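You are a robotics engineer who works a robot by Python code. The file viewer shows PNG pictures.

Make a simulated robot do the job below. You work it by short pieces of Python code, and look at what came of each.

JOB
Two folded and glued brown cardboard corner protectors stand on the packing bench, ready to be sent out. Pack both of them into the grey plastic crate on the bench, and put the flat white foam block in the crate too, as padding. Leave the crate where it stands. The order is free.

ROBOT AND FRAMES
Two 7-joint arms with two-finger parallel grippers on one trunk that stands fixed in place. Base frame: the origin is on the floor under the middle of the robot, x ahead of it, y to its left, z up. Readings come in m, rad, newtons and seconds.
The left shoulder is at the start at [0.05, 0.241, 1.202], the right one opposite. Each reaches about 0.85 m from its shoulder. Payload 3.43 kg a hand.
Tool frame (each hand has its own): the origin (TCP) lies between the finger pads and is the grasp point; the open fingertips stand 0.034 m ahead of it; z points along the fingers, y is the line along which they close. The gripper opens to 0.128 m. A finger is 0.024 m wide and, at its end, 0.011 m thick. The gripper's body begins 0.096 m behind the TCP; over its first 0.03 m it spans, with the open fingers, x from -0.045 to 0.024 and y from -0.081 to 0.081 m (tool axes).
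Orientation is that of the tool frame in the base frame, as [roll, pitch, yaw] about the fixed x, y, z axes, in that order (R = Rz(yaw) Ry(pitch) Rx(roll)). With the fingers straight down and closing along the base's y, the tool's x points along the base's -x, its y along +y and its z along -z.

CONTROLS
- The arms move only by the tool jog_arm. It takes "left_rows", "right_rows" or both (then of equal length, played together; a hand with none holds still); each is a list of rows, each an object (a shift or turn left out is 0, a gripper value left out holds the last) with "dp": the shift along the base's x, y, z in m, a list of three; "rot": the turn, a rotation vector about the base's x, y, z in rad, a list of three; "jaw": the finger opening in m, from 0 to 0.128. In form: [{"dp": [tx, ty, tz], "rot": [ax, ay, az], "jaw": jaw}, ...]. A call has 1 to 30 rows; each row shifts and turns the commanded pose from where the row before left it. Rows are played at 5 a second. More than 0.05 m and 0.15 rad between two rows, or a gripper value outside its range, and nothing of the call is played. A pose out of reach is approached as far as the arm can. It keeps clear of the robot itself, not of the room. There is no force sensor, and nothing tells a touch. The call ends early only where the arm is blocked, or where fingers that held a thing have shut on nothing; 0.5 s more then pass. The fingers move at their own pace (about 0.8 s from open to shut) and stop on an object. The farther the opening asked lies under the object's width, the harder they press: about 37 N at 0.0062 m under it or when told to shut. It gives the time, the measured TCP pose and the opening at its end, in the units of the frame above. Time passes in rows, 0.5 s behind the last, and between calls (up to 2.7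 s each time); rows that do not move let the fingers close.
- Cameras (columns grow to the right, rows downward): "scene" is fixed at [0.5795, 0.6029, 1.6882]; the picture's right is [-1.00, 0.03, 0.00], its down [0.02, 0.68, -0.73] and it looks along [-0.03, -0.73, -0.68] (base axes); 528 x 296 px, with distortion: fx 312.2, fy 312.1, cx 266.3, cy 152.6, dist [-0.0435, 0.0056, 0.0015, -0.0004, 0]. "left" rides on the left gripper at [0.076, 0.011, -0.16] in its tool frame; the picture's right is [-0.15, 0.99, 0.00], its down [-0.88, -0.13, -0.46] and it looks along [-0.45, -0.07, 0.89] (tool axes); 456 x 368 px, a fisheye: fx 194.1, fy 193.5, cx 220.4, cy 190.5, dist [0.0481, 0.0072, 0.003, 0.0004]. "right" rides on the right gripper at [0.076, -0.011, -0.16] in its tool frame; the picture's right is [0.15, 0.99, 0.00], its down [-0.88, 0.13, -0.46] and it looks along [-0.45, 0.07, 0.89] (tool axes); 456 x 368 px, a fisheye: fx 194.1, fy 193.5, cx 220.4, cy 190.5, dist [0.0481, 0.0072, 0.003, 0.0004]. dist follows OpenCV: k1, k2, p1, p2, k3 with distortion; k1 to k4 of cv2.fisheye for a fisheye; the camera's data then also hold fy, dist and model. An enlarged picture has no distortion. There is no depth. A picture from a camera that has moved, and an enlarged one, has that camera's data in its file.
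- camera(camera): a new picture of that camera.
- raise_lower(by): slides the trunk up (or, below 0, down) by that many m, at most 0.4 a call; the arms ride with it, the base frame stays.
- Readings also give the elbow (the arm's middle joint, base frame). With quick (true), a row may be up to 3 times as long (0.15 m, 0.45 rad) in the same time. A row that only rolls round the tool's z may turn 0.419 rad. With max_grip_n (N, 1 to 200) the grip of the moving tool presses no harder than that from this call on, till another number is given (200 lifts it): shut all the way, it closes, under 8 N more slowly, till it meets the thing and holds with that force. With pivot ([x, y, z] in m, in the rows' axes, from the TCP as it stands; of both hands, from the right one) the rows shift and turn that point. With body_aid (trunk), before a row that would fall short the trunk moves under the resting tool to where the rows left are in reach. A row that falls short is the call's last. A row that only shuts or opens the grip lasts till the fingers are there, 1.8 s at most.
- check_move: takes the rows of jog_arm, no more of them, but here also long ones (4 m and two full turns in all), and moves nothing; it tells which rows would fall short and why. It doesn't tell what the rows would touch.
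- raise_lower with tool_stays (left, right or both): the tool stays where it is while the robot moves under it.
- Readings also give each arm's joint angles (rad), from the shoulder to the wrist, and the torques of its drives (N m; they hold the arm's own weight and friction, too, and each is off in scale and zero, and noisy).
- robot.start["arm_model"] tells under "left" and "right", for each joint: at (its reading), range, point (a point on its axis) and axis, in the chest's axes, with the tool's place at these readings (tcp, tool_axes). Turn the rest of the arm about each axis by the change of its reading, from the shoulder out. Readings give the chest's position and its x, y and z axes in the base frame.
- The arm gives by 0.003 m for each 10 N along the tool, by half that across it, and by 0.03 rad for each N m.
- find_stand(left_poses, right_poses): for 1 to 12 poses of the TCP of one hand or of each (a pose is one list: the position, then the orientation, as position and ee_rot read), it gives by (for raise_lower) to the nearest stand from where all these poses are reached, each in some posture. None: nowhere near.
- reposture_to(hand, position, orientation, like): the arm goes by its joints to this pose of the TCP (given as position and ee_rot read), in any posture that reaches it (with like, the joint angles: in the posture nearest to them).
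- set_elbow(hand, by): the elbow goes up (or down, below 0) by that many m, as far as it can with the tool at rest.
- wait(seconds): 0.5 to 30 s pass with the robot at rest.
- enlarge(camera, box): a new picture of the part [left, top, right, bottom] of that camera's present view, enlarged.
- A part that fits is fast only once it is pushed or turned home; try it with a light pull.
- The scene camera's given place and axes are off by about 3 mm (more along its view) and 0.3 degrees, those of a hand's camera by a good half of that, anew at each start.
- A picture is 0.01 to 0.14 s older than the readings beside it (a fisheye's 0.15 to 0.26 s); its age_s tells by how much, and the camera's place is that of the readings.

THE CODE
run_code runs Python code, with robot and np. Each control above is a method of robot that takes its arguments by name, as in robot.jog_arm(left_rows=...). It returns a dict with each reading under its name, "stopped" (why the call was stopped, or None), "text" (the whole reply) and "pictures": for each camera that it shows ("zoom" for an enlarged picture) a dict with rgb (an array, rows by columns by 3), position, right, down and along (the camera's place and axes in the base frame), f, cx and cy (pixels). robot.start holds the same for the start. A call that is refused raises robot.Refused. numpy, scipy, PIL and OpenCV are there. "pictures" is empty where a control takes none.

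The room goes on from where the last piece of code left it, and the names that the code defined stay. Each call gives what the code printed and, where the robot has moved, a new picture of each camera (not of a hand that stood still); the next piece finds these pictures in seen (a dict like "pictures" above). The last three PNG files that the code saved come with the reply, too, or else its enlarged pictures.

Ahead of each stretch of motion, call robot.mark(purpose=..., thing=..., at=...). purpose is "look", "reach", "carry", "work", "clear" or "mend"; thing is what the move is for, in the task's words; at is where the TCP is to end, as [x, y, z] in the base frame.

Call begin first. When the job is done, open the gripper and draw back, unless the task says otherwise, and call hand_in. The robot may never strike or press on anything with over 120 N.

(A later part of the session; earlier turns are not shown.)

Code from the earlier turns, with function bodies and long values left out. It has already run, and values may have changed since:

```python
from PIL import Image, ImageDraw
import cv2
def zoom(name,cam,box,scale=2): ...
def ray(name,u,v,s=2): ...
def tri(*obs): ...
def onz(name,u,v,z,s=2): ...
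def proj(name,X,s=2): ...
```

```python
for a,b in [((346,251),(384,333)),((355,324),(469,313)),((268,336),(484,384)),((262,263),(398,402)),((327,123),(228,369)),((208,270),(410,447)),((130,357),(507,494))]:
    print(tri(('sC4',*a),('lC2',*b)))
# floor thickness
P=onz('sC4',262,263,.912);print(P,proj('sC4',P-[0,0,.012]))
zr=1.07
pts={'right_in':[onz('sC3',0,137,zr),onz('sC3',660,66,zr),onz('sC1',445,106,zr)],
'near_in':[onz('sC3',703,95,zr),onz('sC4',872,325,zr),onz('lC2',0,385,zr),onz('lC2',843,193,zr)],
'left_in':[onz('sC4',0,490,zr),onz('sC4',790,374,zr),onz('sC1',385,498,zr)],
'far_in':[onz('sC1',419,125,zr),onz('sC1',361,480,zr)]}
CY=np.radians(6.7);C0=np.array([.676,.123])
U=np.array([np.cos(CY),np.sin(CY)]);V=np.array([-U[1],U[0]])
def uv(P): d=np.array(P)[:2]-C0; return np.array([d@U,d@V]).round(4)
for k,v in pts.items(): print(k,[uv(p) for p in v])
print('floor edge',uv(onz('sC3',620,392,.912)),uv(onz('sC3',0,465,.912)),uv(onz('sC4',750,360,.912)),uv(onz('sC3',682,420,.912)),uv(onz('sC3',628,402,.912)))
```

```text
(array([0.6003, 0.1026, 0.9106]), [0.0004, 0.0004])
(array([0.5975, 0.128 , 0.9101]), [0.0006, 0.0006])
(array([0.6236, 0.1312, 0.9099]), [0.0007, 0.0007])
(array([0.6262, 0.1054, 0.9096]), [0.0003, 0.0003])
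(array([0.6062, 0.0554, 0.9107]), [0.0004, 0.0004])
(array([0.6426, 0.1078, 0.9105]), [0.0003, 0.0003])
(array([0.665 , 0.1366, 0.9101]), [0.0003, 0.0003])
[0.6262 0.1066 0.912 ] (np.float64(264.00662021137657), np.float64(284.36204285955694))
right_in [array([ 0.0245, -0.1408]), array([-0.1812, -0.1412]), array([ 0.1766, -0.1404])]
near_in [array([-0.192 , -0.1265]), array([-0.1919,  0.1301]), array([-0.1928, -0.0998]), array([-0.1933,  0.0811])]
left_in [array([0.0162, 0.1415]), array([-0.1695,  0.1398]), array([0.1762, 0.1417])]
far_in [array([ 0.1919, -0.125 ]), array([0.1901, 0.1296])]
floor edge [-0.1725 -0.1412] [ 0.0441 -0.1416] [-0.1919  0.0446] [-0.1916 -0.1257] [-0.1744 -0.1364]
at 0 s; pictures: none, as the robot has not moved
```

```python
from scipy.spatial.transform import Rotation as Rot
from scipy.optimize import minimize, differential_evolution
import time
def Rz(a): c,s=np.cos(a),np.sin(a); return np.array([[c,-s,0],[s,c,0],[0,0,1.]])
def toolR(az,th,up=True):
    z=np.array([np.sin(th),0,-np.cos(th)]); x=np.array([np.cos(th),0,np.sin(th)])*(1 if up else -1)
    return Rz(az)@np.column_stack([x,np.cross(z,x),z])
def boxpts(lo,hi,st=.02):
    g=[np.linspace(a,b,max(2,int(np.ceil((b-a)/st))+1)) for a,b in zip(lo,hi)]
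    P=np.array(np.meshgrid(*g)).reshape(3,-1).T
    on=(np.isclose(P,lo)|np.isclose(P,hi)).sum(1)>=2
    return P[on]
def grip_pts(w,st=.02):
    L=[boxpts((-.026,-.081,-.16),(.026,.081,-.096),st),boxpts((-.048,-.025,-.17),(-.024,.025,-.11),st),boxpts((.03,-.035,-.2),(.1,.015,-.145),st)]
    for s in(1,-1):
        a,b=sorted([s*w/2,s*(w/2+.011)]);L.append(boxpts((-.012,a,0),(.012,b,.034),st))
        a,b=sorted([s*w/2,s*(w/2+.018)]);L.append(boxpts((-.014,a,-.096),(.014,b,0),st))
    t=np.linspace(0,2*np.pi,12,endpoint=False)
    for z in np.arange(-.28,-.15,.02): L.append(np.c_[.045*np.cos(t),.045*np.sin(t),np.full(12,z)])
    return np.vstack(L)
def sdbox(P,lo,hi):
    q=np.maximum(np.array(lo)-P,P-np.array(hi)); return np.linalg.norm(np.maximum(q,0),axis=-1)+np.minimum(q.max(-1),0)
WALLS=[((-.204,-.154,.9),(-.191,.154,1.07)),((.191,-.154,.9),(.204,.154,1.07)),((-.204,-.154,.9),(.204,-.141,1.07)),((-.204,.141,.9),(.204,.154,1.07)),((-.2,-.15,.9),(-.176,-.126,1.055)),((-.2,.126,.9),(-.176,.15,1.055))]
WL=np.array([w[0] for w in WALLS])[:,None];WH=np.array([w[1] for w in WALLS])[:,None]
OB={'A':dict(fp=((0,-.01),(.121,.101)),bx=[((0,-.01,0),(.121,.01,.12)),((.101,-.01,0),(.121,.101,.12)),((0,-.01,0),(.121,.101,.02))],g=(.02,.06),h=.105,w=.036),
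'B1':dict(fp=((0,-.01),(.11,.111)),bx=[((0,-.01,0),(.11,.01,.12)),((0,-.01,0),(.02,.111,.12)),((0,-.01,0),(.11,.111,.02))],g=(.06,.085),h=.105,w=.036),
'B2':dict(fp=((0,-.1),(.121,.01)),bx=[((0,-.01,0),(.121,.01,.12)),((0,-.1,0),(.02,.01,.12)),((0,-.1,0),(.121,.01,.02))],g=(.06,.09),h=.105,w=.036),
'F':dict(fp=((-.005,-.047),(.149,.047)),bx=[((-.005,-.047,0),(.149,.047,.035))],g=(.035,.09),h=.041,w=.11)}
for o in OB.values():
    o['gp']=grip_pts(o['w']); o['ring']=boxpts((*o['fp'][0],0),(*o['fp'][1],.01),.03)[:,:2]
    o['L']=np.array([w[0] for w in o['bx']])[:,None];o['H']=np.array([w[1] for w in o['bx']])[:,None]
SH=uv([.05,-.241])
def evalp(x,names,up=True,verbose=False):
    c={};placed=[]
    for i,n in enumerate(names):
        u,v,az,th,g=x[5*i:5*i+5];o=OB[n];R=Rz(az);T=np.array([u,v,.91+o['h']]);org=T-R@[g,0,o['h']]
        Rt=toolR(az,th,up);G=o['gp']@Rt.T+T;W=T-.236*Rt[:,2]
        ring=o['ring']@R[:2,:2].T+org[:2]
        c[n+'reach']=(.585-np.linalg.norm(W[:2]-SH))*10+.02
        c[n+'-crate']=sdbox(np.c_[ring,np.full(len(ring),1.)],WL,WH).min()
        c[n+'g-crate']=sdbox(G,WL,WH).min()
        for m,R2,org2,ring2 in placed:
            c[n+'-'+m]=min(sdbox((ring-org2[:2])@R2[:2,:2],*OB[m]['fp']).min(),sdbox((ring2-org[:2])@R[:2,:2],*o['fp']).min())
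            c[n+'g-'+m]=sdbox((G-org2)@R2,OB[m]['L'],OB[m]['H']).min()
        placed.append((n,R,org,ring))
    if verbose: print({k:round(float(v),3) for k,v in c.items()})
    return np.array(list(c.values()))
rng=np.random.default_rng(0);res=[]
t0=time.time()
while time.time()-t0<45:
    names=[('F','A','B1'),('F','A','B2'),('F','B1','A'),('F','B2','A'),('A','F','B1'),('A','F','B2')][rng.integers(6)]
    bd=[]
    for n in names: bd+=[(-.17,.08),(-.12,.12),(-.6,1.8),(np.radians(22 if n=='A' else 0),np.radians(40)),OB[n]['g']]
    x0=np.array([rng.uniform(*b) for b in bd]+[-.05])
    sc=np.array([.1,.1,1,1,.1]*3+[.1])
    r=minimize(lambda y:-y[-1],x0/sc,method='SLSQP',bounds=[(a/s,b/s) for (a,b),s in zip(bd+[(-1,1)],sc)],constraints=dict(type='ineq',fun=lambda y:10*(evalp((y*sc)[:-1],names)-y[-1]*.1)),options=dict(maxiter=30))
    x=(r.x*sc)[:-1];res.append((evalp(x,names).min(),names,x))
res.sort(key=lambda r:-r[0]);print(len(res))
for s,n,x in res[:10]:
    y=x.reshape(3,5).copy();y[:,2:4]=np.degrees(y[:,2:4]);print(round(s,4),n,y.round(3).tolist())
```

```text
72
0.0072 ('F', 'B2', 'A') [[0.003, 0.024, 20.81, 39.843, 0.078], [-0.008, -0.089, 0.0, 26.496, 0.063], [-0.138, 0.04, 89.979, 29.787, 0.048]]
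0.0056 ('A', 'F', 'B2') [[-0.112, -0.1, 90.096, 22.012, 0.06], [0.01, -0.029, 12.787, 35.715, 0.036], [-0.114, 0.093, 39.139, 31.678, 0.067]]
0.0037 ('F', 'A', 'B2') [[0.005, 0.014, 24.229, 39.987, 0.042], [-0.078, 0.099, 24.64, 29.987, 0.02], [-0.09, -0.026, -6.52, 32.029, 0.085]]
0.0029 ('F', 'A', 'B2') [[0.011, -0.0, 35.577, 40.0, 0.049], [-0.147, -0.091, 2.75, 22.0, 0.06], [-0.151, 0.079, 89.4, 22.063, 0.062]]
0.0026 ('F', 'B1', 'A') [[0.01, 0.012, 22.418, 39.99, 0.035], [-0.056, -0.049, 72.914, 30.336, 0.084], [-0.06, 0.044, 48.91, 35.877, 0.059]]
0.0026 ('F', 'B2', 'A') [[-0.016, 0.04, 18.354, 38.745, 0.046], [0.005, -0.029, 5.2, 39.191, 0.069], [-0.139, -0.078, 41.091, 22.025, 0.051]]
0.0026 ('F', 'A', 'B2') [[-0.073, 0.02, 73.171, 35.322, 0.045], [-0.144, 0.079, 97.975, 38.792, 0.02], [-0.02, -0.042, 48.652, 33.924, 0.064]]
0.0022 ('A', 'F', 'B2') [[-0.061, -0.098, -15.242, 24.36, 0.02], [-0.023, 0.062, 42.477, 39.567, 0.036], [-0.129, -0.021, -9.122, 9.746, 0.086]]
0.002 ('F', 'A', 'B1') [[0.018, -0.065, -9.189, 40.0, 0.035], [-0.035, -0.011, 33.007, 39.738, 0.059], [-0.12, 0.094, 45.36, 21.975, 0.084]]
0.0008 ('F', 'B2', 'A') [[0.017, -0.046, -3.904, 40.0, 0.036], [-0.136, 0.011, 67.814, 20.946, 0.084], [-0.013, 0.054, 37.397, 40.0, 0.038]]
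at 0 s; pictures: none, as the robot has not moved
```

```python
def opt(names,x0,thmax):
    bd=[]
    for n,t in zip(names,thmax): bd+=[(-.17,.1),(-.12,.12),(-.6,1.8),(np.radians(22 if n=='A' else 0),np.radians(t)),OB[n]['g']]
    x0=np.clip(x0,[b[0] for b in bd],[b[1] for b in bd])
    sc=np.array([.1,.1,1,1,.1]*3+[.1]);x0=np.r_[x0,0]
    r=minimize(lambda y:-y[-1],x0/sc,method='SLSQP',bounds=[(a/s,b/s) for (a,b),s in zip(bd+[(-1,1)],sc)],constraints=dict(type='ineq',fun=lambda y:10*(evalp((y*sc)[:-1],names)-y[-1]*.1)),options=dict(maxiter=40))
    x=(r.x*sc)[:-1];return (evalp(x,names).min(),names,x)
OB['A']['g']=(.025,.06)
A0=[.05,-.04,.25,.85,.03]
seeds=[(('F','A','B1'),[-.08,-.045,0,.25,.07]+A0+[-.08,.02,0,.5,.07]),
(('F','A','B2'),[-.06,.045,0,.5,.07]+A0+[-.08,-.025,0,.35,.07]),
(('F','A','B2'),[-.05,-.045,0,.35,.07]+A0+[-.14,.08,1.57,.5,.07])]
res=[];t0=time.time()
while time.time()-t0<45:
    n,s=seeds[len(res)%3]
    res.append(opt(n,np.array(s)+(len(res)>2)*rng.normal(size=15)*np.array([.02,.015,.25,.05,.01]*3),(35,52,38)))
res.sort(key=lambda r:-r[0]);print(len(res))
for s,n,x in res[:14]:
    y=x.reshape(3,5).copy();y[:,2:4]=np.degrees(y[:,2:4]);print(round(s,4),n,y.round(3).tolist())
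```

```text
63
0.0146 ('F', 'A', 'B2') [[0.001, -0.047, -2.838, 35.0, 0.035], [0.005, 0.024, -2.64, 51.998, 0.025], [-0.114, 0.008, -1.515, 17.545, 0.06]]
0.0122 ('F', 'A', 'B2') [[-0.065, 0.056, 21.87, 27.002, 0.09], [0.059, -0.025, 12.383, 52.0, 0.025], [-0.046, -0.011, 21.869, 26.032, 0.067]]
0.0122 ('F', 'A', 'B2') [[-0.065, 0.056, 22.123, 27.005, 0.09], [0.059, -0.025, 12.224, 52.0, 0.025], [-0.031, -0.004, 22.112, 31.619, 0.084]]
0.0118 ('F', 'A', 'B2') [[-0.04, 0.055, 10.223, 35.0, 0.088], [0.026, -0.084, -21.859, 52.0, 0.025], [-0.075, -0.029, -0.009, 21.747, 0.07]]
0.0118 ('F', 'A', 'B2') [[-0.04, 0.055, 10.235, 35.0, 0.088], [0.026, -0.084, -21.859, 52.0, 0.025], [-0.061, -0.029, 0.133, 29.681, 0.072]]
0.0116 ('F', 'A', 'B2') [[-0.041, 0.051, 7.254, 35.0, 0.088], [0.027, -0.084, -21.859, 52.0, 0.025], [-0.072, -0.029, -0.0, 20.94, 0.061]]
0.0116 ('F', 'A', 'B2') [[-0.041, 0.05, 7.153, 35.0, 0.088], [0.027, -0.084, -21.859, 52.0, 0.025], [-0.085, -0.029, -0.0, 18.668, 0.079]]
0.0115 ('F', 'A', 'B2') [[-0.04, 0.055, 9.974, 34.978, 0.09], [0.033, -0.078, -18.336, 52.0, 0.025], [-0.061, -0.029, 0.098, 23.43, 0.066]]
0.0113 ('F', 'A', 'B2') [[-0.038, -0.056, -10.03, 35.0, 0.035], [0.029, 0.006, 0.582, 52.0, 0.025], [-0.144, 0.071, 90.0, 31.674, 0.063]]
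0.0112 ('F', 'A', 'B2') [[-0.065, 0.053, 18.577, 26.826, 0.049], [0.007, -0.077, -27.095, 52.0, 0.025], [-0.082, -0.03, 0.119, 22.097, 0.082]]
0.011 ('F', 'A', 'B2') [[-0.071, -0.049, -0.0, 15.364, 0.084], [0.05, -0.043, 0.948, 50.228, 0.029], [-0.144, 0.069, 90.0, 24.97, 0.06]]
0.011 ('F', 'A', 'B1') [[-0.082, -0.049, -0.0, 12.124, 0.061], [0.049, -0.024, 12.826, 48.46, 0.025], [-0.096, 0.019, -0.0, 24.557, 0.06]]
0.011 ('F', 'A', 'B1') [[-0.091, -0.049, 0.0, 10.116, 0.074], [0.027, -0.007, 18.953, 44.709, 0.025], [-0.093, 0.019, 0.0, 29.597, 0.06]]
0.011 ('F', 'A', 'B2') [[-0.05, -0.049, -0.0, 19.846, 0.09], [0.047, -0.048, -3.126, 50.156, 0.025], [-0.133, 0.078, 90.0, 32.172, 0.069]]
at 0 s; pictures: none, as the robot has not moved
```

```python
from scipy.interpolate import PchipInterpolator
from scipy.spatial.transform import Slerp
D=np.radians
xl=np.array([-.078,-.047,0,D(18),.072, .052,-.03,D(11),D(48),.03, -.082,.02,0,D(30),.075])
evalp(xl,('F','A','B1'),verbose=True)
def cr(u,v,z): return np.r_[C0+u*U+v*V,z]
last=robot.start
def pose(h='right'): return np.array(last[h+'_position']),Rot.from_euler('xyz',last[h+'_ee_rot']).as_matrix()
def path(wps,start=None,v=.04,w=.12,blend=.04,n=None,ramp=3):
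    """wps: (pos,R,jaw) ; rounded polyline, eased in and out"""
    p0,R0=start if start is not None else pose()
    P=np.array([p0]+[a[0] for a in wps],float);Rs=Rot.from_matrix([R0]+[a[1] for a in wps])
    seg=[max(np.linalg.norm(P[i+1]-P[i])/v,(Rs[i+1]*Rs[i].inv()).magnitude()/w,1e-3) for i in range(len(wps))]
    S=np.r_[0,np.cumsum(seg)];sl=Slerp(S,Rs)
    N=n or int(np.ceil(S[-1]))+ramp
    sp=np.minimum(1,np.minimum(np.arange(1,N+1),np.arange(N,0,-1))/(ramp+1));s=np.clip(np.r_[0,np.cumsum(sp)]/sp.sum()*S[-1],0,S[-1])
    out=[]
    for t in s:
        b=min(blend/v,t,S[-1]-t);tt=np.clip(t+np.linspace(-b,b,15),0,S[-1])
        out.append((np.array([np.interp(tt,S,P[:,k]).mean() for k in range(3)]),sl(tt).mean()))
    rows=[]
    for i in range(1,len(s)):
        r=dict(dp=(out[i][0]-out[i-1][0]).tolist(),rot=(out[i][1]*out[i-1][1].inv()).as_rotvec().tolist())
        j=wps[min(len(wps)-1,np.searchsorted(S,s[i]-1e-9)-1)][2]
        if j is not None:r['jaw']=j
        rows.append(r)
    path.out=out
    return rows
def go(**k):
    global last
    last=robot.jog_arm(**k)
    print({a:b for a,b in last.items() if a.startswith('right') or a in('stopped','time','chest position')})
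    return last
azF=D(55.7);aF=np.array([np.cos(azF),np.sin(azF),0]);nF=np.array([-aF[1],aF[0],0])
gF=np.array([.4695,-.3293,.941])+.072*aF+.0472*nF;RF=toolR(azF,D(18));print(gF)
RFp=toolR(CY,D(18));pF=cr(-.078,-.047,.951)
azA=D(31.5);aA=np.array([np.cos(azA),np.sin(azA),0]);gA=np.array([.6426,-.3455,1.005])+.03*aA;RA=toolR(azA,D(48));RAp=toolR(CY+D(11),D(48));pA=cr(.052,-.03,1.015)
gB=np.array([.609,-.5068,1.005]);RB=toolR(D(-.2),D(30));RBp=toolR(CY,D(30));pB=cr(-.082,.02,1.015)
up=lambda h:np.array([0,0,h])
def longrows(wps,start=None):
    p,R=start or pose();rows=[]
    for q,Q in wps:
        rows.append(dict(dp=(q-p).tolist(),rot=Rot.from_matrix(Q@R.T).as_rotvec().tolist()));p,R=q,Q
    return rows
W=[(gF+up(.09),RF),(gF,RF),(gF+up(.195),RF),(pF+up(.185),RFp),(pF,RFp),(pF+up(.18),RFp),
(gA+up(.11)-.03*aA,RA),(gA,RA),(gA+up(.19)-.03*aA,RA),(cr(0,-.035,1.2),RAp),(pA+up(.06),RAp),(pA,RAp),(cr(0,-.04,1.13),RAp),
(gB+up(.11),RB),(gB,RB),(gB+up(.19),RB),(pB+up(.185),RBp),(pB,RBp)]
rr=longrows(W)
print(robot.check_move(right_rows=rr)['text'])
print('--- left aside')
print(robot.check_move(right_rows=rr,left_rows=[dict(dp=[-.015,.2,-.03])]+[dict(dp=[0,0,0])]*(len(rr)-1))['text'])
```

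```text
{'Freach': 0.198, 'F-crate': 0.036, 'Fg-crate': 0.013, 'Areach': -0.017, 'A-crate': 0.048, 'Ag-crate': 0.012, 'A-F': 0.016, 'Ag-F': 0.07, 'B1reach': 0.296, 'B1-crate': 0.01, 'B1g-crate': 0.02, 'B1-F': 0.01, 'B1g-F': 0.035, 'B1-A': 0.05, 'B1g-A': 0.077}
[ 0.47108204 -0.24322249  0.941     ]
Traceback (most recent call last):
  File "code12", line 50, in <module>
    print(robot.check_move(right_rows=rr)['text'])
          ~~~~~~~~~~~~~~~~^^^^^^^^^^^^^^^
Refused: row 17 goes too far
at 0 s; pictures: scene
```

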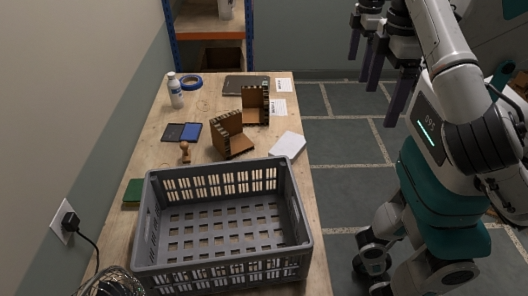

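```python
rr=longrows(W[:13])
print(robot.check_move(right_rows=rr)['text'])
print('--- left aside')
for ww in (W[:13],W[:1]+W[13:]):
    rr=longrows(ww)
    print(robot.check_move(right_rows=rr,left_rows=[dict(dp=[-.015,.2,-.03])]+[dict(dp=[0,0,0])]*(len(rr)-1)))
```

```text
right hand would fall short: row 4, 5, 6, 7, 10, 11, 12, 13 (row 4: joint 1, 2 at its end (1 is at the shoulder); short by 0.193 m and 0.489 rad; another posture of the arm reaches the last pose; with body_aid the robot looks for a place from which the rows are in reach)
--- left aside
{'stopped': None, 'text': 'right hand would fall short: row 4, 5, 6, 7, 10, 11, 12, 13 (row 4: joint 1, 2 at its end (1 is at the shoulder); short by 0.193 m and 0.489 rad; another posture of the arm reaches the last pose; with body_aid the robot looks for a place from which the rows are in reach)', 'right hand would fall short': 'row 4, 5, 6, 7, 10, 11, 12, 13 (row 4: joint 1, 2 at its end (1 is at the shoulder); short by 0.193 m and 0.489 rad; another posture of the arm reaches the last pose; with body_aid the robot looks for a place from which the rows are in reach)', 'pictures': {}}
{'stopped': None, 'text': 'right hand would fall short: row 5, 6 (row 5: joint 1, 2 at its end (1 is at the shoulder); short by 0.302 m and 0.052 rad; another posture of the arm reaches the last pose; with body_aid the robot looks for a place from which the rows are in reach)', 'right hand would fall short': 'row 5, 6 (row 5: joint 1, 2 at its end (1 is at the shoulder); short by 0.302 m and 0.052 rad; another posture of the arm reaches the last pose; with body_aid the robot looks for a place from which the rows are in reach)', 'pictures': {}}
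at 0 s; pictures: scene
```

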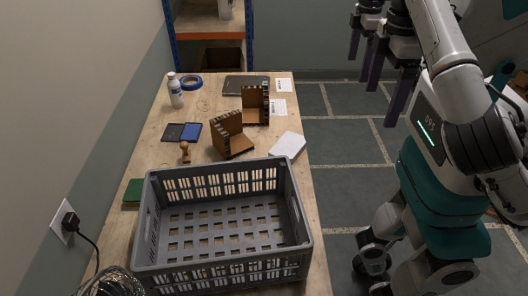

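```python
from scipy.optimize import least_squares
AM=robot.start['arm_model']
def fk(q,h='right',chest=np.array([0,0,1.2014])):
    m=AM[h];R=np.eye(3);t=np.zeros(3);pts=[]
    for i in range(7):
        a=np.array(m['axis'][i]);a/=np.linalg.norm(a);p=np.array(m['point'][i]);pts.append(R@p+t+chest)
        Ri=cv2.Rodrigues(a*(q[i]-m['at'][i]))[0];t=t+R@(p-Ri@p);R=R@Ri
    return R@m['tcp']+t+chest,R@np.array(m['tool_axes']).T,np.array(pts)
lim=np.array(AM['right']['range'])
def ik(p,R,q0,wc=.002):
    def f(q):
        P,Q,_=fk(q);m=np.minimum(q-lim[:,0],lim[:,1]-q)
        return np.r_[P-p,.3*cv2.Rodrigues(Q@R.T)[0].ravel(),wc*np.maximum(0,.6-m),.0002*(q-q0)]
    r=least_squares(f,np.clip(q0,lim[:,0]+.01,lim[:,1]-.01),bounds=(lim[:,0],lim[:,1]));return r.x,np.linalg.norm(r.fun[:6])
q=np.array([1.6,.6,1.3,1.,0,1.3,0])
sols=[]
for k in range(30):
    s,e=ik(gF+up(.2),RF,rng.uniform(lim[:,0],lim[:,1]))
    if e<1e-3: sols.append(s);print(s.round(2),fk(s)[2][3].round(2))
```

```text
[ 2.2   1.   -1.86  1.76 -1.13  1.44 -0.22] [ 0.2  -0.49  1.31]
[ 2.6   0.83 -2.44  1.76 -0.84  1.19 -0.39] [ 0.17 -0.46  1.38]
[-0.64  2.24  0.86  1.76 -0.94  1.26 -0.33] [ 0.18 -0.47  1.36]
[-0.56  2.29  0.74  1.76  2.27 -1.21  2.77] [ 0.18 -0.47  1.38]
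[-0.65  2.24  0.88  1.76 -0.95  1.27 -0.32] [ 0.18 -0.48  1.36]
[ 2.66 -0.4   2.53  1.76 -2.19 -1.27  1.38] [ 0.2  -0.13  1.45]
[ 2.66 -0.4   2.53  1.76  0.95  1.27 -1.76] [ 0.2  -0.13  1.45]
[-0.66  2.23  0.89  1.76 -0.96  1.28 -0.32] [ 0.18 -0.48  1.35]
[ 2.66 -0.4   2.53  1.76 -2.19 -1.27  1.38] [ 0.2  -0.13  1.45]
[-0.55  2.3   0.73  1.76  2.28 -1.2   2.76] [ 0.18 -0.46  1.38]
[ 2.66 -0.4   2.53  1.76  0.95  1.27 -1.76] [ 0.2  -0.13  1.45]
[ 2.66 -0.4   2.53  1.76  0.95  1.27 -1.76] [ 0.2  -0.13  1.45]
[ 2.66 -0.4   2.53  1.76  0.95  1.27 -1.76] [ 0.2  -0.13  1.45]
[ 2.66 -0.4   2.53  1.76 -2.19 -1.27  1.38] [ 0.2  -0.13  1.45]
[ 2.66 -0.4   2.53  1.76  0.95  1.27 -1.76] [ 0.2  -0.13  1.45]
[-0.66  2.23  0.89  1.76 -0.96  1.28 -0.32] [ 0.18 -0.48  1.35]
[-0.54  2.3   0.71  1.76  2.29 -1.19  2.76] [ 0.18 -0.46  1.38]
[ 2.66 -0.4   2.53  1.76 -2.19 -1.27  1.38] [ 0.2  -0.13  1.45]
[-0.54  2.31  0.71  1.76  2.3  -1.19  2.75] [ 0.18 -0.46  1.38]
[-0.55  2.3   0.72  1.76  2.29 -1.2   2.76] [ 0.18 -0.46  1.38]
at 0 s; pictures: none, as the robot has not moved
```

```python
q0=np.array(robot.start['right_joint angles'])
for h in (.2,.14):
    q1,e=ik(gF+up(h),RF,np.array([1.9,1.,-1.6,1.76,-1.2,1.5,-.2]));print('h',h,q1.round(2),e)
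    for t in np.linspace(0,1,11):
        P,Q,pts=fk(q0+(q1-q0)*t);print(P.round(3),Q[:,2].round(2),pts[3].round(2))
q=q1
for p,R in W:
    q,e=ik(p,R,q);pts=fk(q)[2];print(p.round(3),q.round(2),round(e,4),'elbow',pts[3].round(2),'wrist',pts[5].round(2),round(np.linalg.norm(pts[5]-pts[1]),3))
```

```text
h 0.2 [ 2.23  0.99 -1.9   1.76 -1.11  1.42 -0.23] 2.4711364668601583e-07
[ 0.275 -0.252  1.26 ] [ 0.  0. -1.] [ 0.06 -0.45  1.43]
[ 0.286 -0.303  1.266] [ 0.11  0.14 -0.98] [ 0.02 -0.48  1.39]
[ 0.295 -0.344  1.257] [ 0.19  0.28 -0.94] [-0.   -0.51  1.35]
[ 0.308 -0.369  1.237] [ 0.25  0.4  -0.88] [-0.01 -0.53  1.3 ]
[ 0.33  -0.375  1.212] [ 0.27  0.51 -0.82] [ 0.01 -0.54  1.26]
[ 0.357 -0.362  1.188] [ 0.25  0.58 -0.77] [ 0.04 -0.55  1.23]
[ 0.385 -0.333  1.17 ] [ 0.21  0.62 -0.75] [ 0.08 -0.55  1.21]
[ 0.411 -0.298  1.156] [ 0.16  0.62 -0.77] [ 0.12 -0.54  1.21]
[ 0.433 -0.265  1.147] [ 0.13  0.55 -0.82] [ 0.16 -0.53  1.23]
[ 0.452 -0.244  1.141] [ 0.13  0.43 -0.89] [ 0.19 -0.51  1.26]
[ 0.471 -0.243  1.141] [ 0.17  0.26 -0.95] [ 0.2  -0.49  1.31]
h 0.14 [ 1.89  1.06 -1.64  1.85 -1.31  1.42 -0.17] 1.706014026767729e-07
[ 0.275 -0.252  1.26 ] [ 0.  0. -1.] [ 0.06 -0.45  1.43]
[ 0.288 -0.302  1.261] [ 0.1   0.11 -0.99] [ 0.03 -0.48  1.4 ]
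[ 0.299 -0.344  1.249] [ 0.18  0.22 -0.96] [ 0.01 -0.51  1.36]
[ 0.313 -0.372  1.226] [ 0.23  0.31 -0.92] [ 0.   -0.53  1.31]
[ 0.332 -0.383  1.197] [ 0.26  0.4  -0.88] [ 0.01 -0.54  1.27]
[ 0.356 -0.377  1.167] [ 0.26  0.47 -0.85] [ 0.03 -0.55  1.24]
[ 0.383 -0.355  1.14 ] [ 0.23  0.51 -0.83] [ 0.07 -0.55  1.21]
[ 0.409 -0.324  1.118] [ 0.2   0.51 -0.84] [ 0.1  -0.55  1.2 ]
[ 0.433 -0.29   1.101] [ 0.17  0.47 -0.86] [ 0.14 -0.54  1.2 ]
[ 0.453 -0.26   1.089] [ 0.15  0.39 -0.91] [ 0.18 -0.52  1.22]
[ 0.471 -0.243  1.081] [ 0.17  0.26 -0.95] [ 0.21 -0.5   1.25]
[ 0.471 -0.243  1.031] [ 1.78  1.09 -1.65  1.89 -1.4   1.33 -0.17] 0.0 elbow [ 0.21 -0.51  1.23] wrist [ 0.43 -0.3   1.26] 0.389
[ 0.471 -0.243  0.941] [ 1.6   1.09 -1.72  1.9  -1.55  1.14 -0.17] 0.0 elbow [ 0.21 -0.51  1.2 ] wrist [ 0.43 -0.3   1.17] 0.387
[ 0.471 -0.243  1.136] [ 2.03  1.02 -1.65  1.77 -1.21  1.52 -0.18] 0.0 elbow [ 0.21 -0.49  1.28] wrist [ 0.43 -0.3   1.36] 0.417
[0.604 0.067 1.136] [ 1.96 -0.21 -1.75  0.67 -1.35  1.48  0.75] 0.0 elbow [ 0.33 -0.16  1.31] wrist [0.53 0.06 1.36] 0.589
[0.604 0.067 0.951] [ 1.54 -0.12 -1.62  0.89 -1.82  1.33  0.93] 0.0 elbow [ 0.36 -0.18  1.19] wrist [0.53 0.06 1.18] 0.568
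[0.604 0.067 1.131] [ 1.94 -0.2  -1.72  0.69 -1.39  1.48  0.77] 0.0 elbow [ 0.33 -0.16  1.31] wrist [0.53 0.06 1.36] 0.588
[ 0.643 -0.346  1.115] [ 1.81  1.1  -1.68  1.41 -1.25  0.88 -0.31] 0.0 elbow [ 0.2  -0.51  1.24] wrist [ 0.49 -0.44  1.27] 0.49
[ 0.668 -0.33   1.005] [ 1.57  1.02 -1.69  1.34 -1.26  0.65 -0.39] 0.0 elbow [ 0.23 -0.49  1.2 ] wrist [ 0.52 -0.42  1.16] 0.504
[ 0.643 -0.346  1.195] [ 1.92  1.04 -1.6   1.31 -1.24  1.07 -0.29] 0.0 elbow [ 0.21 -0.5   1.26] wrist [ 0.49 -0.44  1.35] 0.508
[0.68  0.088 1.2  ] [ 1.91 -0.05 -1.6   0.95 -1.83  1.1   0.8 ] 0.0 elbow [ 0.34 -0.21  1.3 ] wrist [0.51 0.03 1.36] 0.561
[0.731 0.099 1.075] [ 1.64 -0.18 -1.59  0.67 -2.01  0.91  0.71] 0.0 elbow [ 0.35 -0.17  1.22] wrist [0.56 0.05 1.23] 0.59
[0.731 0.099 1.015] [ 1.52 -0.18 -1.58  0.67 -2.14  0.84  0.76] 0.0 elbow [ 0.35 -0.17  1.19] wrist [0.56 0.05 1.17] 0.589
[0.681 0.083 1.13 ] [ 1.66  0.   -1.4   1.08 -2.18  1.17  0.85] 0.0 elbow [ 0.36 -0.22  1.23] wrist [0.51 0.03 1.29] 0.544
[ 0.609 -0.507  1.115] [ 1.59  1.09 -1.18  1.19 -1.76  1.43  0.07] 0.0 elbow [ 0.21 -0.51  1.21] wrist [ 0.49 -0.51  1.32] 0.528
[ 0.609 -0.507  1.005] [ 1.36  1.15 -1.24  1.27 -1.75  1.16  0.11] 0.0 elbow [ 0.19 -0.52  1.18] wrist [ 0.49 -0.51  1.21] 0.515
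[ 0.609 -0.507  1.195] [ 1.99  1.   -1.57  1.02 -1.58  1.47  0.02] 0.0 elbow [ 0.22 -0.49  1.28] wrist [ 0.49 -0.51  1.4 ] 0.551
[0.592 0.133 1.2  ] [ 2.04 -0.35 -1.65  0.62 -1.52  1.45  0.87] 0.0 elbow [ 0.3  -0.12  1.33] wrist [0.48 0.12 1.4 ] 0.593
[0.592 0.133 1.015] [ 1.63 -0.22 -1.6   0.98 -1.97  1.33  1.14] 0.0 elbow [ 0.35 -0.15  1.22] wrist [0.48 0.12 1.22] 0.558
at 0 s; pictures: none, as the robot has not moved
```

```python
tgt=gF+up(.12)
q1,e=ik(tgt,RF,np.array([1.85,1.06,-1.64,1.85,-1.3,1.4,-.17]))
robot.mark(purpose='reach',thing='flat white foam block',at=gF.tolist())
last=robot.reposture_to(hand='right',position=tgt.tolist(),orientation=Rot.from_matrix(RF).as_euler('xyz').tolist(),like=q1.tolist())
print(last['text'])
zoom('rF2','right',[130,90,330,270])
```

```text
time: 4.3
left_position: [0.3054, 0.0253, 1.3185]
left_ee_rot: [-3.14, -0.003, -3.141]
left_gripper_width: 0.1278
left_joint angles: [2.316, 0.22, -1.29, 1.44, -0.827, 2.012, -1.635]
left_joint torques: [10.24, 1.45, 4.69, -1.84, -0.1, -0.01, 0.09]
left_elbow: [0.2704, 0.2903, 1.4116]
right_position: [0.4711, -0.2433, 1.0619]
right_ee_rot: [-3.14, -0.31, 0.976]
right_gripper_width: 0.128
right_joint angles: [1.827, 1.07, -1.616, 1.869, -1.349, 1.398, -0.168]
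right_joint torques: [7.13, -1.82, 6.82, -1.64, -0.01, -0.51, 0.05]
right_elbow: [0.2096, -0.5044, 1.2427]
trunk travel left (down, up): [-0.373, 0.028]
chest position: [-0.001, -0.0008, 1.2013]
chest axes: [[1.0, 0.0, 0.0001], [0.0, 1.0, 0.0], [-0.0001, 0.0, 1.0]]
rF2 (456, 456, 3) {'position': array([ 0.4753, -0.2169,  1.2374]), 'right': array([ 0.8956, -0.4425,  0.0443]), 'down': array([-0.4434, -0.8809,  0.1655]), 'along': array([-0.0342, -0.168 , -0.9853]), 'f': 373.7, 'cx': 202.1, 'cy': 255.3}
at 4 s; pictures: scene, right, rF2.png
```

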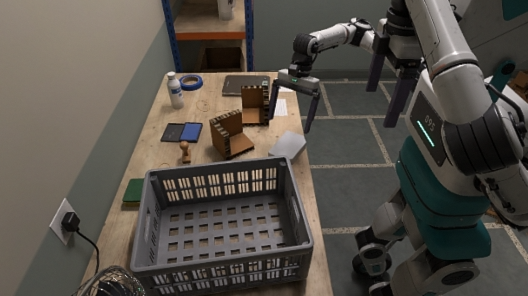

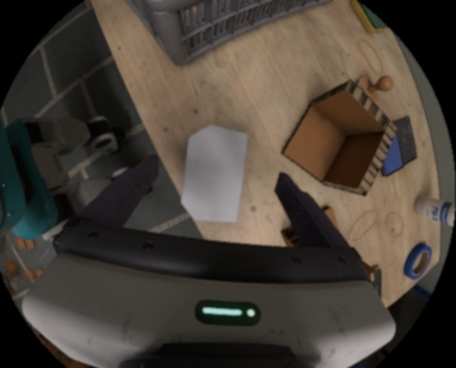

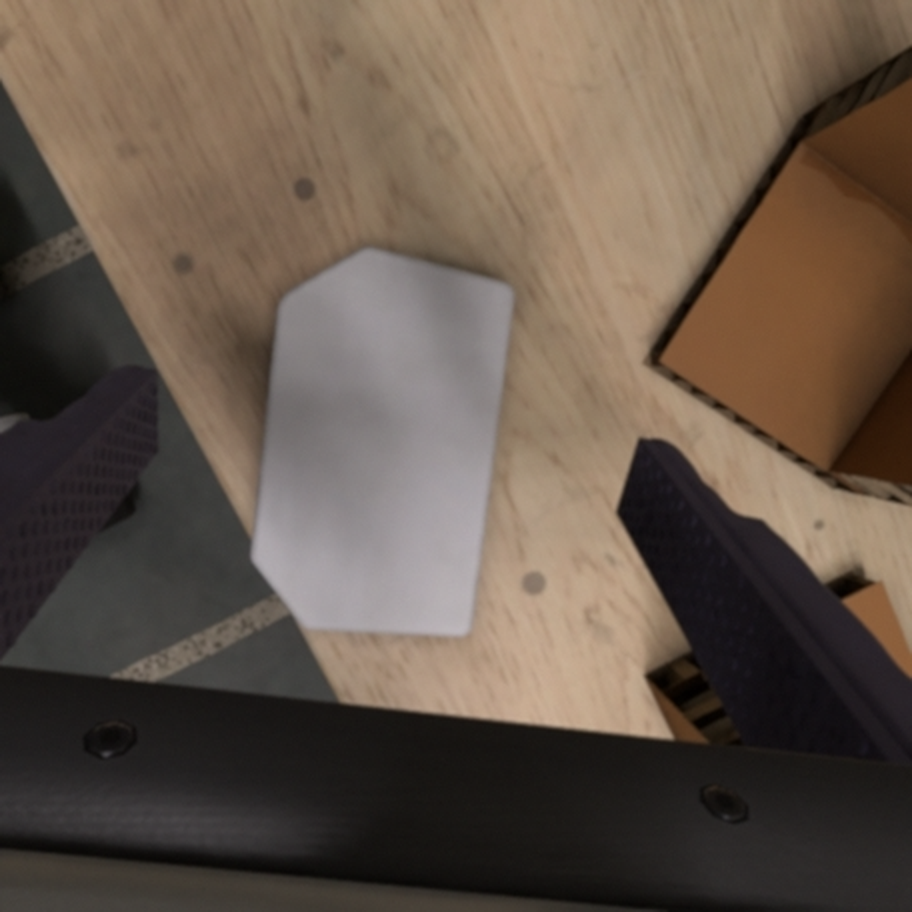

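```python
FP=[onz('rF2',*a,.934) for a in [(470,637),(302,628),(250,557),(279,299),(367,246),(516,286)]]
for P in FP: print(P,round((P-gF)@aF,4),round((P-gF)@nF,4))
print('knot',tri(('sF',392,189),('rF',270,440),('rF2',534,583)))
print('corner',tri(('sF',522,108),('rF',272,402),('rF2',468,635)))
zoom('rA1','right',[275,70,405,200])
rr=longrows(W[1:13])
print(robot.check_move(right_rows=rr)['text'])
print(robot.check_move(right_rows=rr,left_rows=[dict(dp=[-.015,.2,-.03])]+[dict(dp=[0,0,0])]*(len(rr)-1))['text'])
rr=longrows(W[13:])
print(robot.check_move(right_rows=rr,left_rows=[dict(dp=[-.015,.2,-.03])]+[dict(dp=[0,0,0])]*(len(rr)-1))['text'])
```

```text
[ 0.4656 -0.3299  0.934 ] -0.0747 -0.0443
[ 0.4041 -0.2939  0.934 ] -0.0796 0.0268
[ 0.3992 -0.2571  0.934 ] -0.052 0.0516
[ 0.4581 -0.1713  0.934 ] 0.0521 0.0513
[ 0.4979 -0.1685  0.934 ] 0.0768 0.02
[ 0.5439 -0.2076  0.934 ] 0.0705 -0.0401
knot (array([ 0.5051, -0.3328,  0.9006]), [0.0013, 0.0024, 0.0025])
corner (array([ 0.4674, -0.3284,  0.9351]), [0.0014, 0.0022, 0.0022])
rA1 (456, 456, 3) {'position': array([ 0.4753, -0.2169,  1.2374]), 'right': array([ 0.8956, -0.4425,  0.0443]), 'down': array([-0.4434, -0.8809,  0.1655]), 'along': array([-0.0342, -0.168 , -0.9853]), 'f': 374.3, 'cx': -108.0, 'cy': 400.0}
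every row is in reach
every row is in reach
right hand would fall short: row 4 (row 4: the arm would meet the robot's body; short by 0.015 m and 0.0 rad; another posture of the arm reaches the last pose; with body_aid the robot looks for a place from which the rows are in reach)
at 4 s; pictures: scene, rA1.png
```

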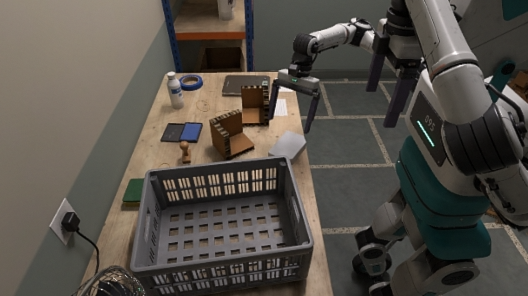

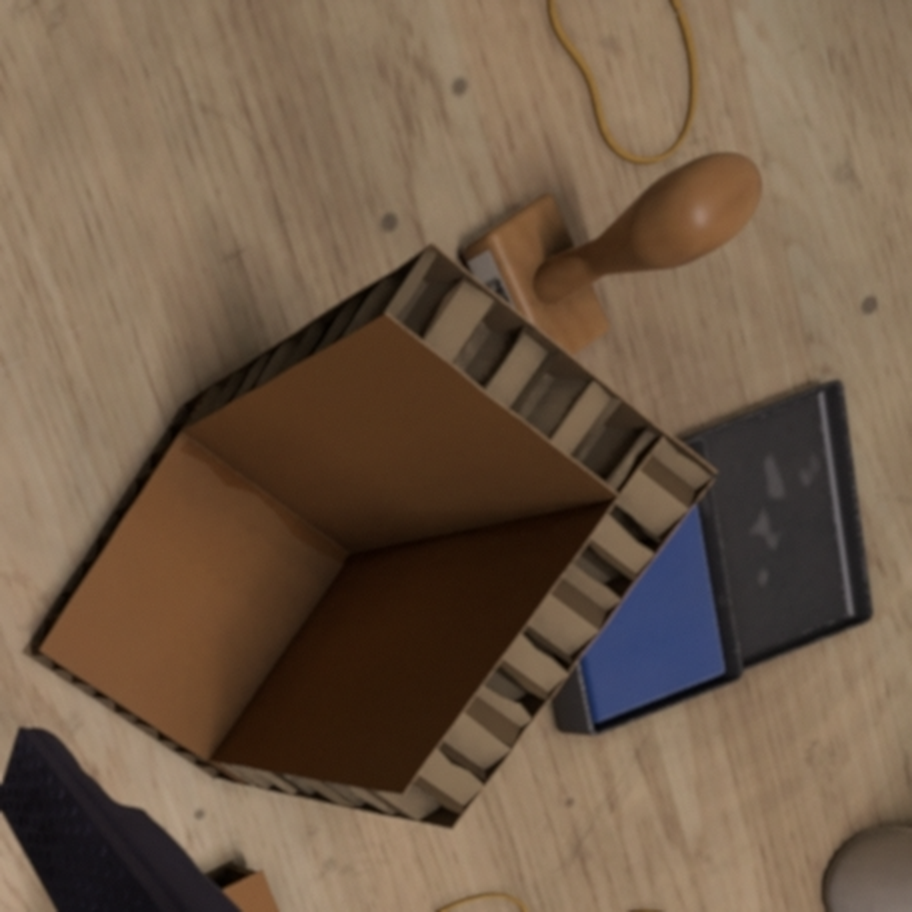

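```python
p,R=pose()
for t in [(.012,-.064,.034),(-.012,-.064,.034),(.012,.064,.034),(-.012,.064,.034)]: print(t,np.round(proj('rF2',p+R@t),1))
for n,a,b in [('outer',(292,181),(717,473)),('end_out',(563,81),(453,828)),('end_in',(591,105),(403,793)),('inner',(369,194),(615,496)),('w2out',(425,335),(430,245)),('w2in',(474,315),(386,314))]:
    print(n,onz('rA1',*b,1.02),onz('sA',*a,1.02),tri(('sA',*a),('rA1',*b)))
```

```text
(0.012, -0.064, 0.034) [172.3 367.5]
(-0.012, -0.064, 0.034) [172.1 450.6]
(0.012, 0.064, 0.034) [640.2 431.6]
(-0.012, 0.064, 0.034) [616.7 508.3]
outer [ 0.7519 -0.2893  1.02  ] [ 0.7519 -0.2903  1.02  ] (array([ 0.7516, -0.2893,  1.0205]), [0.0002, 0.0002])
end_out [ 0.6487 -0.3547  1.02  ] [ 0.6485 -0.354   1.02  ] (array([ 0.6486, -0.3546,  1.0198]), [0.0002, 0.0002])
end_in [ 0.6378 -0.3369  1.02  ] [ 0.6367 -0.3369  1.02  ] (array([ 0.6368, -0.3363,  1.0208]), [0.0003, 0.0003])
inner [ 0.7222 -0.282   1.02  ] [ 0.7212 -0.281   1.02  ] (array([ 0.7216, -0.2817,  1.02  ]), [0.0005, 0.0005])
w2out [ 0.6921 -0.1957  1.02  ] [ 0.694  -0.1953  1.02  ] (array([ 0.6938, -0.1958,  1.019 ]), [0.0005, 0.0005])
w2in [ 0.6755 -0.2068  1.02  ] [ 0.6767 -0.2062  1.02  ] (array([ 0.6767, -0.2069,  1.0191]), [0.0003, 0.0003])
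at 4 s; pictures: none, as the robot has not moved
```

```python
gF2=gF+.002*nF;RF=toolR(azF+D(.7),D(18))
rr=path([(gF2,RF,.12)],n=9)
lp,lR=pose('left')
ll=path([(np.array([.285,.26,1.29]),lR,None)],start=(lp,lR),n=9)
rr+=[dict(jaw=0.)];ll+=[dict(dp=[0,0,0])]
c=robot.check_move(right_rows=rr,left_rows=ll)['text'];print(c)
if c.startswith('every'):
    robot.mark(purpose='reach',thing='flat white foam block',at=gF2.tolist())
    go(right_rows=rr,left_rows=ll,max_grip_n=15)
    print(last['left_position'],last['left_elbow'])
    zoom('rF3','right',[130,90,330,270])
```

```text
every row is in reach
{'stopped': None, 'time': 8.0, 'right_position': [0.4688, -0.2424, 0.9403], 'right_ee_rot': [3.139, -0.317, 0.983], 'right_gripper_width': 0.1016, 'right_joint angles': [1.607, 1.091, -1.738, 1.911, -1.548, 1.124, -0.176], 'right_joint torques': [7.56, -0.24, 6.93, -0.17, 0.05, -0.42, 0.03], 'right_elbow': [0.2116, -0.5073, 1.2019], "right joints allow a turn about the tool's z of": [3.142, -2.793], 'chest position': [-0.0009, -0.0008, 1.2015]}
[0.2843, 0.2598, 1.2888] [0.134, 0.4802, 1.382]
rF3 (456, 456, 3) {'position': array([ 0.4735, -0.217 ,  1.1155]), 'right': array([ 0.8994, -0.4345,  0.0482]), 'down': array([-0.4364, -0.8858,  0.1574]), 'along': array([-0.0256, -0.1626, -0.9863]), 'f': 373.7, 'cx': 202.1, 'cy': 255.3}
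at 8 s; pictures: scene, right, left, rF3.png
```

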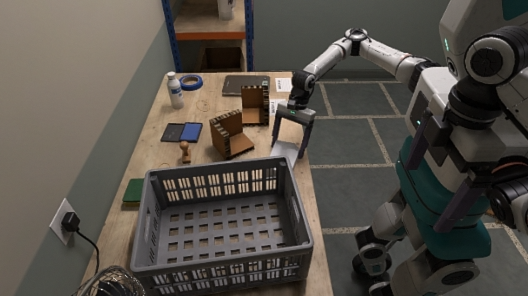

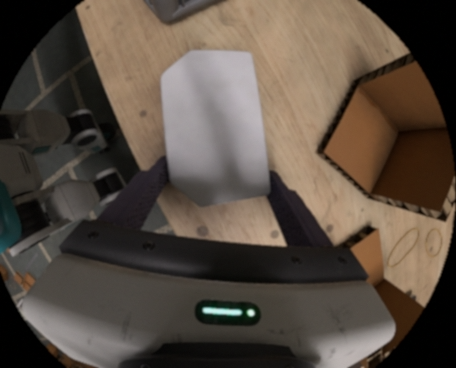

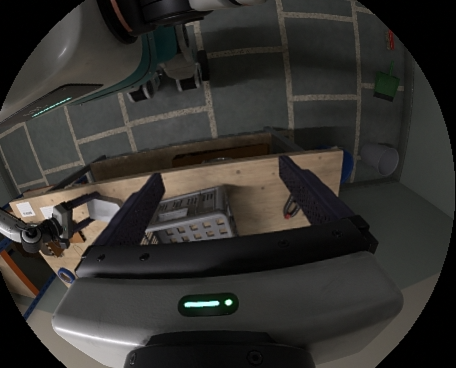

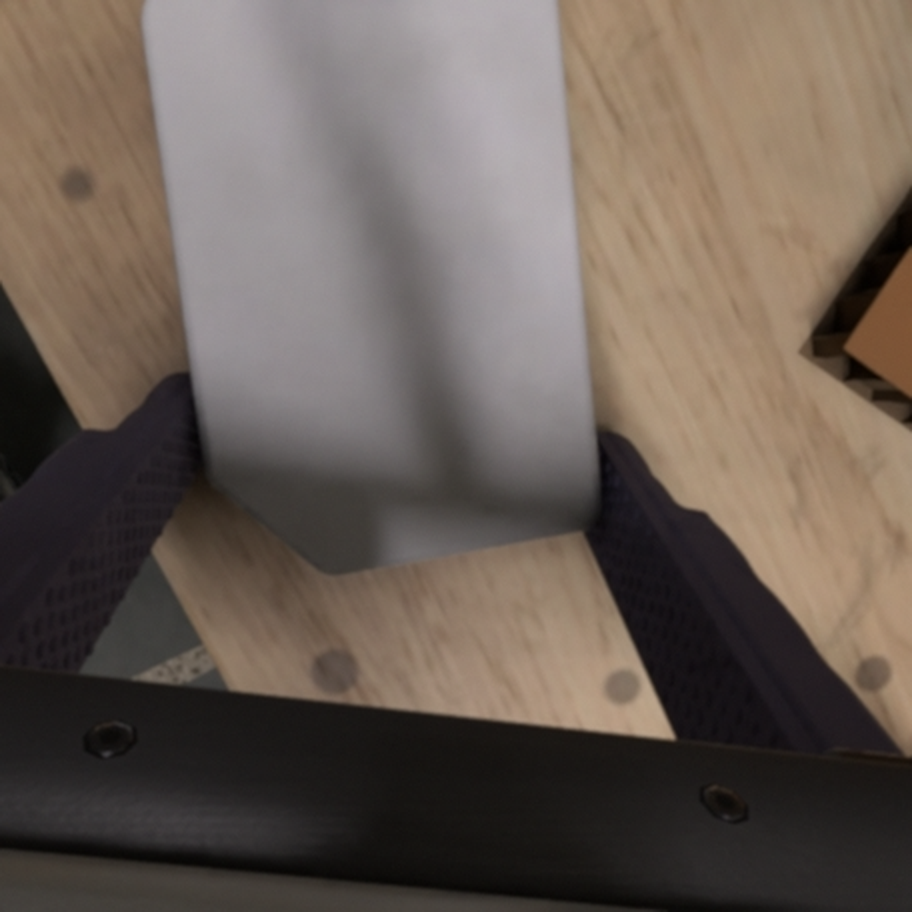

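```python
zoom('rF4','right',[120,30,320,230])
zoom('sF2','scene',[255,110,325,175])
zoom('lF2','left',[60,175,140,245])
for a in [(597,528),(328,577),(209,478),(141,25)]:
    P=onz('rF3',*a,.934);print(P,round((P-gF2)@aF,4),round((P-gF2)@nF,4))
print(onz('rF3',622,686,.9))
```

```text
rF4 (456, 456, 3) {'position': array([ 0.4735, -0.217 ,  1.1155]), 'right': array([ 0.8994, -0.4345,  0.0482]), 'down': array([-0.4364, -0.8858,  0.1574]), 'along': array([-0.0256, -0.1626, -0.9863]), 'f': 321.8, 'cx': 229.0, 'cy': 375.5}
sF2 (296, 528, 3) {'position': array([0.5795, 0.6029, 1.6882]), 'right': array([-0.9994,  0.0343,  0.    ]), 'down': array([ 0.0234,  0.6818, -0.7311]), 'along': array([-0.0251, -0.7307, -0.6822]), 'f': 1418.3, 'cx': 155.9, 'cy': 194.2}
lF2 (456, 456, 3) {'position': array([0.2084, 0.2743, 1.4472]), 'right': array([ 0.1463,  0.9892, -0.003 ]), 'down': array([ 0.8807, -0.1289,  0.4559]), 'along': array([ 0.4507, -0.0693, -0.89  ]), 'f': 734.4, 'cx': 776.3, 'cy': 132.1}
[ 0.5102 -0.2721  0.934 ] -0.0018 -0.0506
[ 0.4445 -0.2534  0.934 ] -0.0234 0.0142
[ 0.4299 -0.2187  0.934 ] -0.0029 0.0458
[ 0.4638 -0.124   0.934 ] 0.0944 0.0712
[ 0.5043 -0.3313  0.9   ]
at 8 s; pictures: rF4.png, sF2.png, lF2.png
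```

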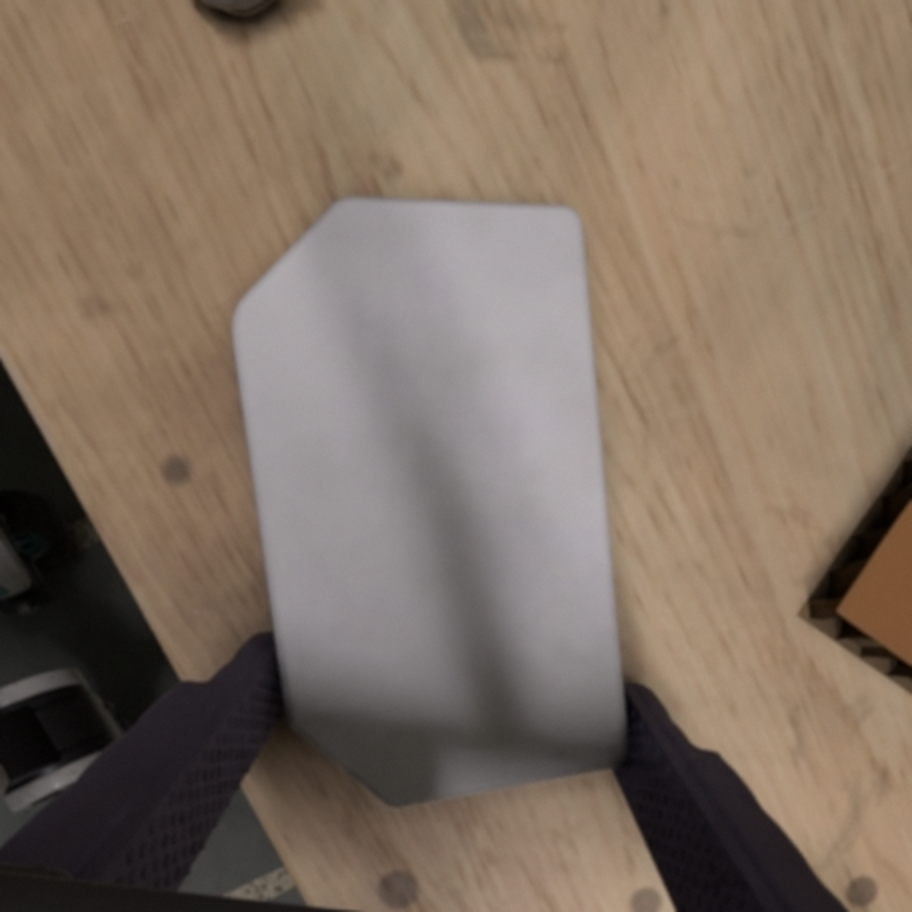

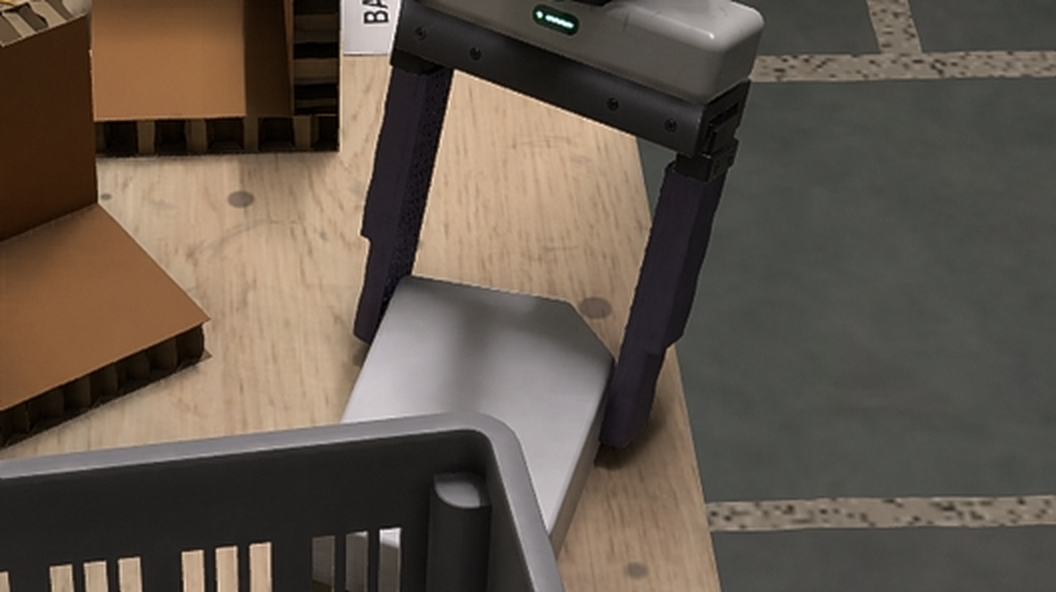

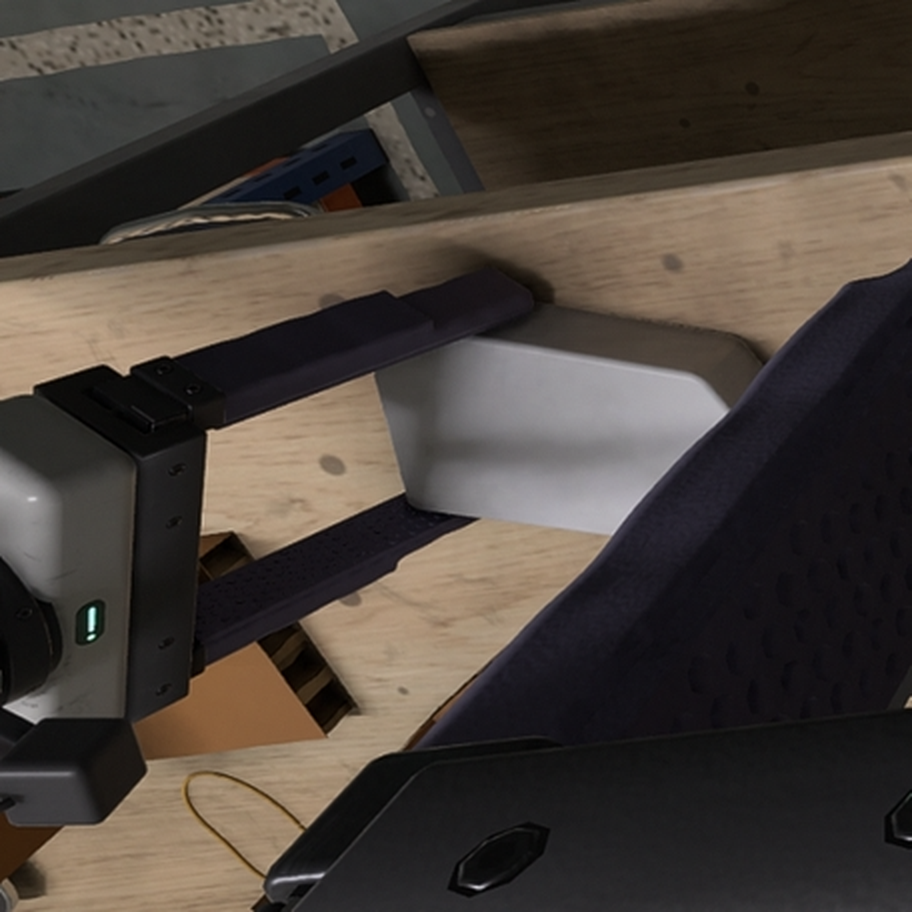

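```python
FP=np.array([onz('rF4',*a,.934) for a in [(628,766),(392,807),(286,719),(231,313),(342,197),(580,206)]])
print(FP)
e1=FP[5]-FP[0];e2=FP[3]-FP[2]
a1,a2=np.arctan2(e1[1],e1[0]),np.arctan2(e2[1],e2[0]);print(np.degrees([a1,a2]),np.linalg.norm(e1),np.linalg.norm(e2))
print(tri(('sF2',403,275),('rF4',626,765),('lF2',409,509)),tri(('sF2',566,301),('rF4',392,807)),tri(('rF4',232,315),('lF2',698,374)))
azF3=(a1+a2)/2;aF3=np.array([np.cos(azF3),np.sin(azF3),0]);nF3=np.array([-aF3[1],aF3[0],0])
loc=(FP-FP[0])@np.c_[aF3,nF3];print(loc.round(4))
gF3=FP[0]+aF3*.068+nF3*(loc[[0,5,2,3],1].mean()-.0015);gF3[2]=.941;print(gF3)
```

```text
[[ 0.5112 -0.2726  0.934 ]
 [ 0.4445 -0.253   0.934 ]
 [ 0.4294 -0.2173  0.934 ]
 [ 0.466  -0.1198  0.934 ]
 [ 0.5036 -0.108   0.934 ]
 [ 0.5575 -0.1343  0.934 ]]
[71.49051204 69.42463726] 0.1458443691062497 0.10414321869425776
(array([ 0.5124, -0.2713,  0.9339]), [0.0003, 0.0018, 0.0018]) (array([ 0.4462, -0.2529,  0.9346]), [0.0016, 0.0016]) (array([ 0.4667, -0.1197,  0.9335]), [0.0009, 0.0009])
[[ 0.      0.    ]
 [-0.0038  0.0694]
 [ 0.0248  0.0956]
 [ 0.1289  0.0937]
 [ 0.1526  0.0622]
 [ 0.1458  0.0026]]
[ 0.49014299 -0.19296912  0.941     ]
at 8 s; pictures: none, as the robot has not moved
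```

```python
RF=toolR(azF3,D(18))
rr=[dict(jaw=.126)]+path([(gF3,RF,None)],n=5)+[dict(jaw=.108),dict(jaw=0.)]
robot.mark(purpose='mend',thing='flat white foam block',at=gF3.tolist())
go(right_rows=rr,max_grip_n=7.5)
zoom('rF5','right',[120,70,320,270])
zoom('lF3','left',[60,175,140,245])
```

```text
{'stopped': None, 'time': 12.8, 'right_position': [0.4911, -0.1919, 0.9408], 'right_ee_rot': [-3.141, -0.314, 1.229], 'right_gripper_width': 0.0926, 'right_joint angles': [1.583, 0.908, -1.702, 1.765, -1.463, 1.161, -0.405], 'right_joint torques': [8.61, 0.14, 7.09, -0.28, 0.15, -0.41, 0.02], 'right_elbow': [0.2575, -0.4744, 1.2034], "right joints allow a turn about the tool's z of": [3.316, -2.618], 'chest position': [-0.0009, -0.0008, 1.2015]}
rF5 (456, 456, 3) {'position': array([ 0.4893, -0.1662,  1.1156]), 'right': array([ 0.979 , -0.1988,  0.0441]), 'down': array([-0.2034, -0.9658,  0.1608]), 'along': array([ 0.0107, -0.1664, -0.986 ]), 'f': 359.8, 'cx': 228.8, 'cy': 281.3}
lF3 (456, 456, 3) {'position': array([0.2084, 0.2744, 1.4472]), 'right': array([ 0.1463,  0.9892, -0.0031]), 'down': array([ 0.8806, -0.1288,  0.456 ]), 'along': array([ 0.4507, -0.0694, -0.89  ]), 'f': 734.4, 'cx': 776.3, 'cy': 132.1}
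at 13 s; pictures: scene, right, rF5.png, lF3.png
```

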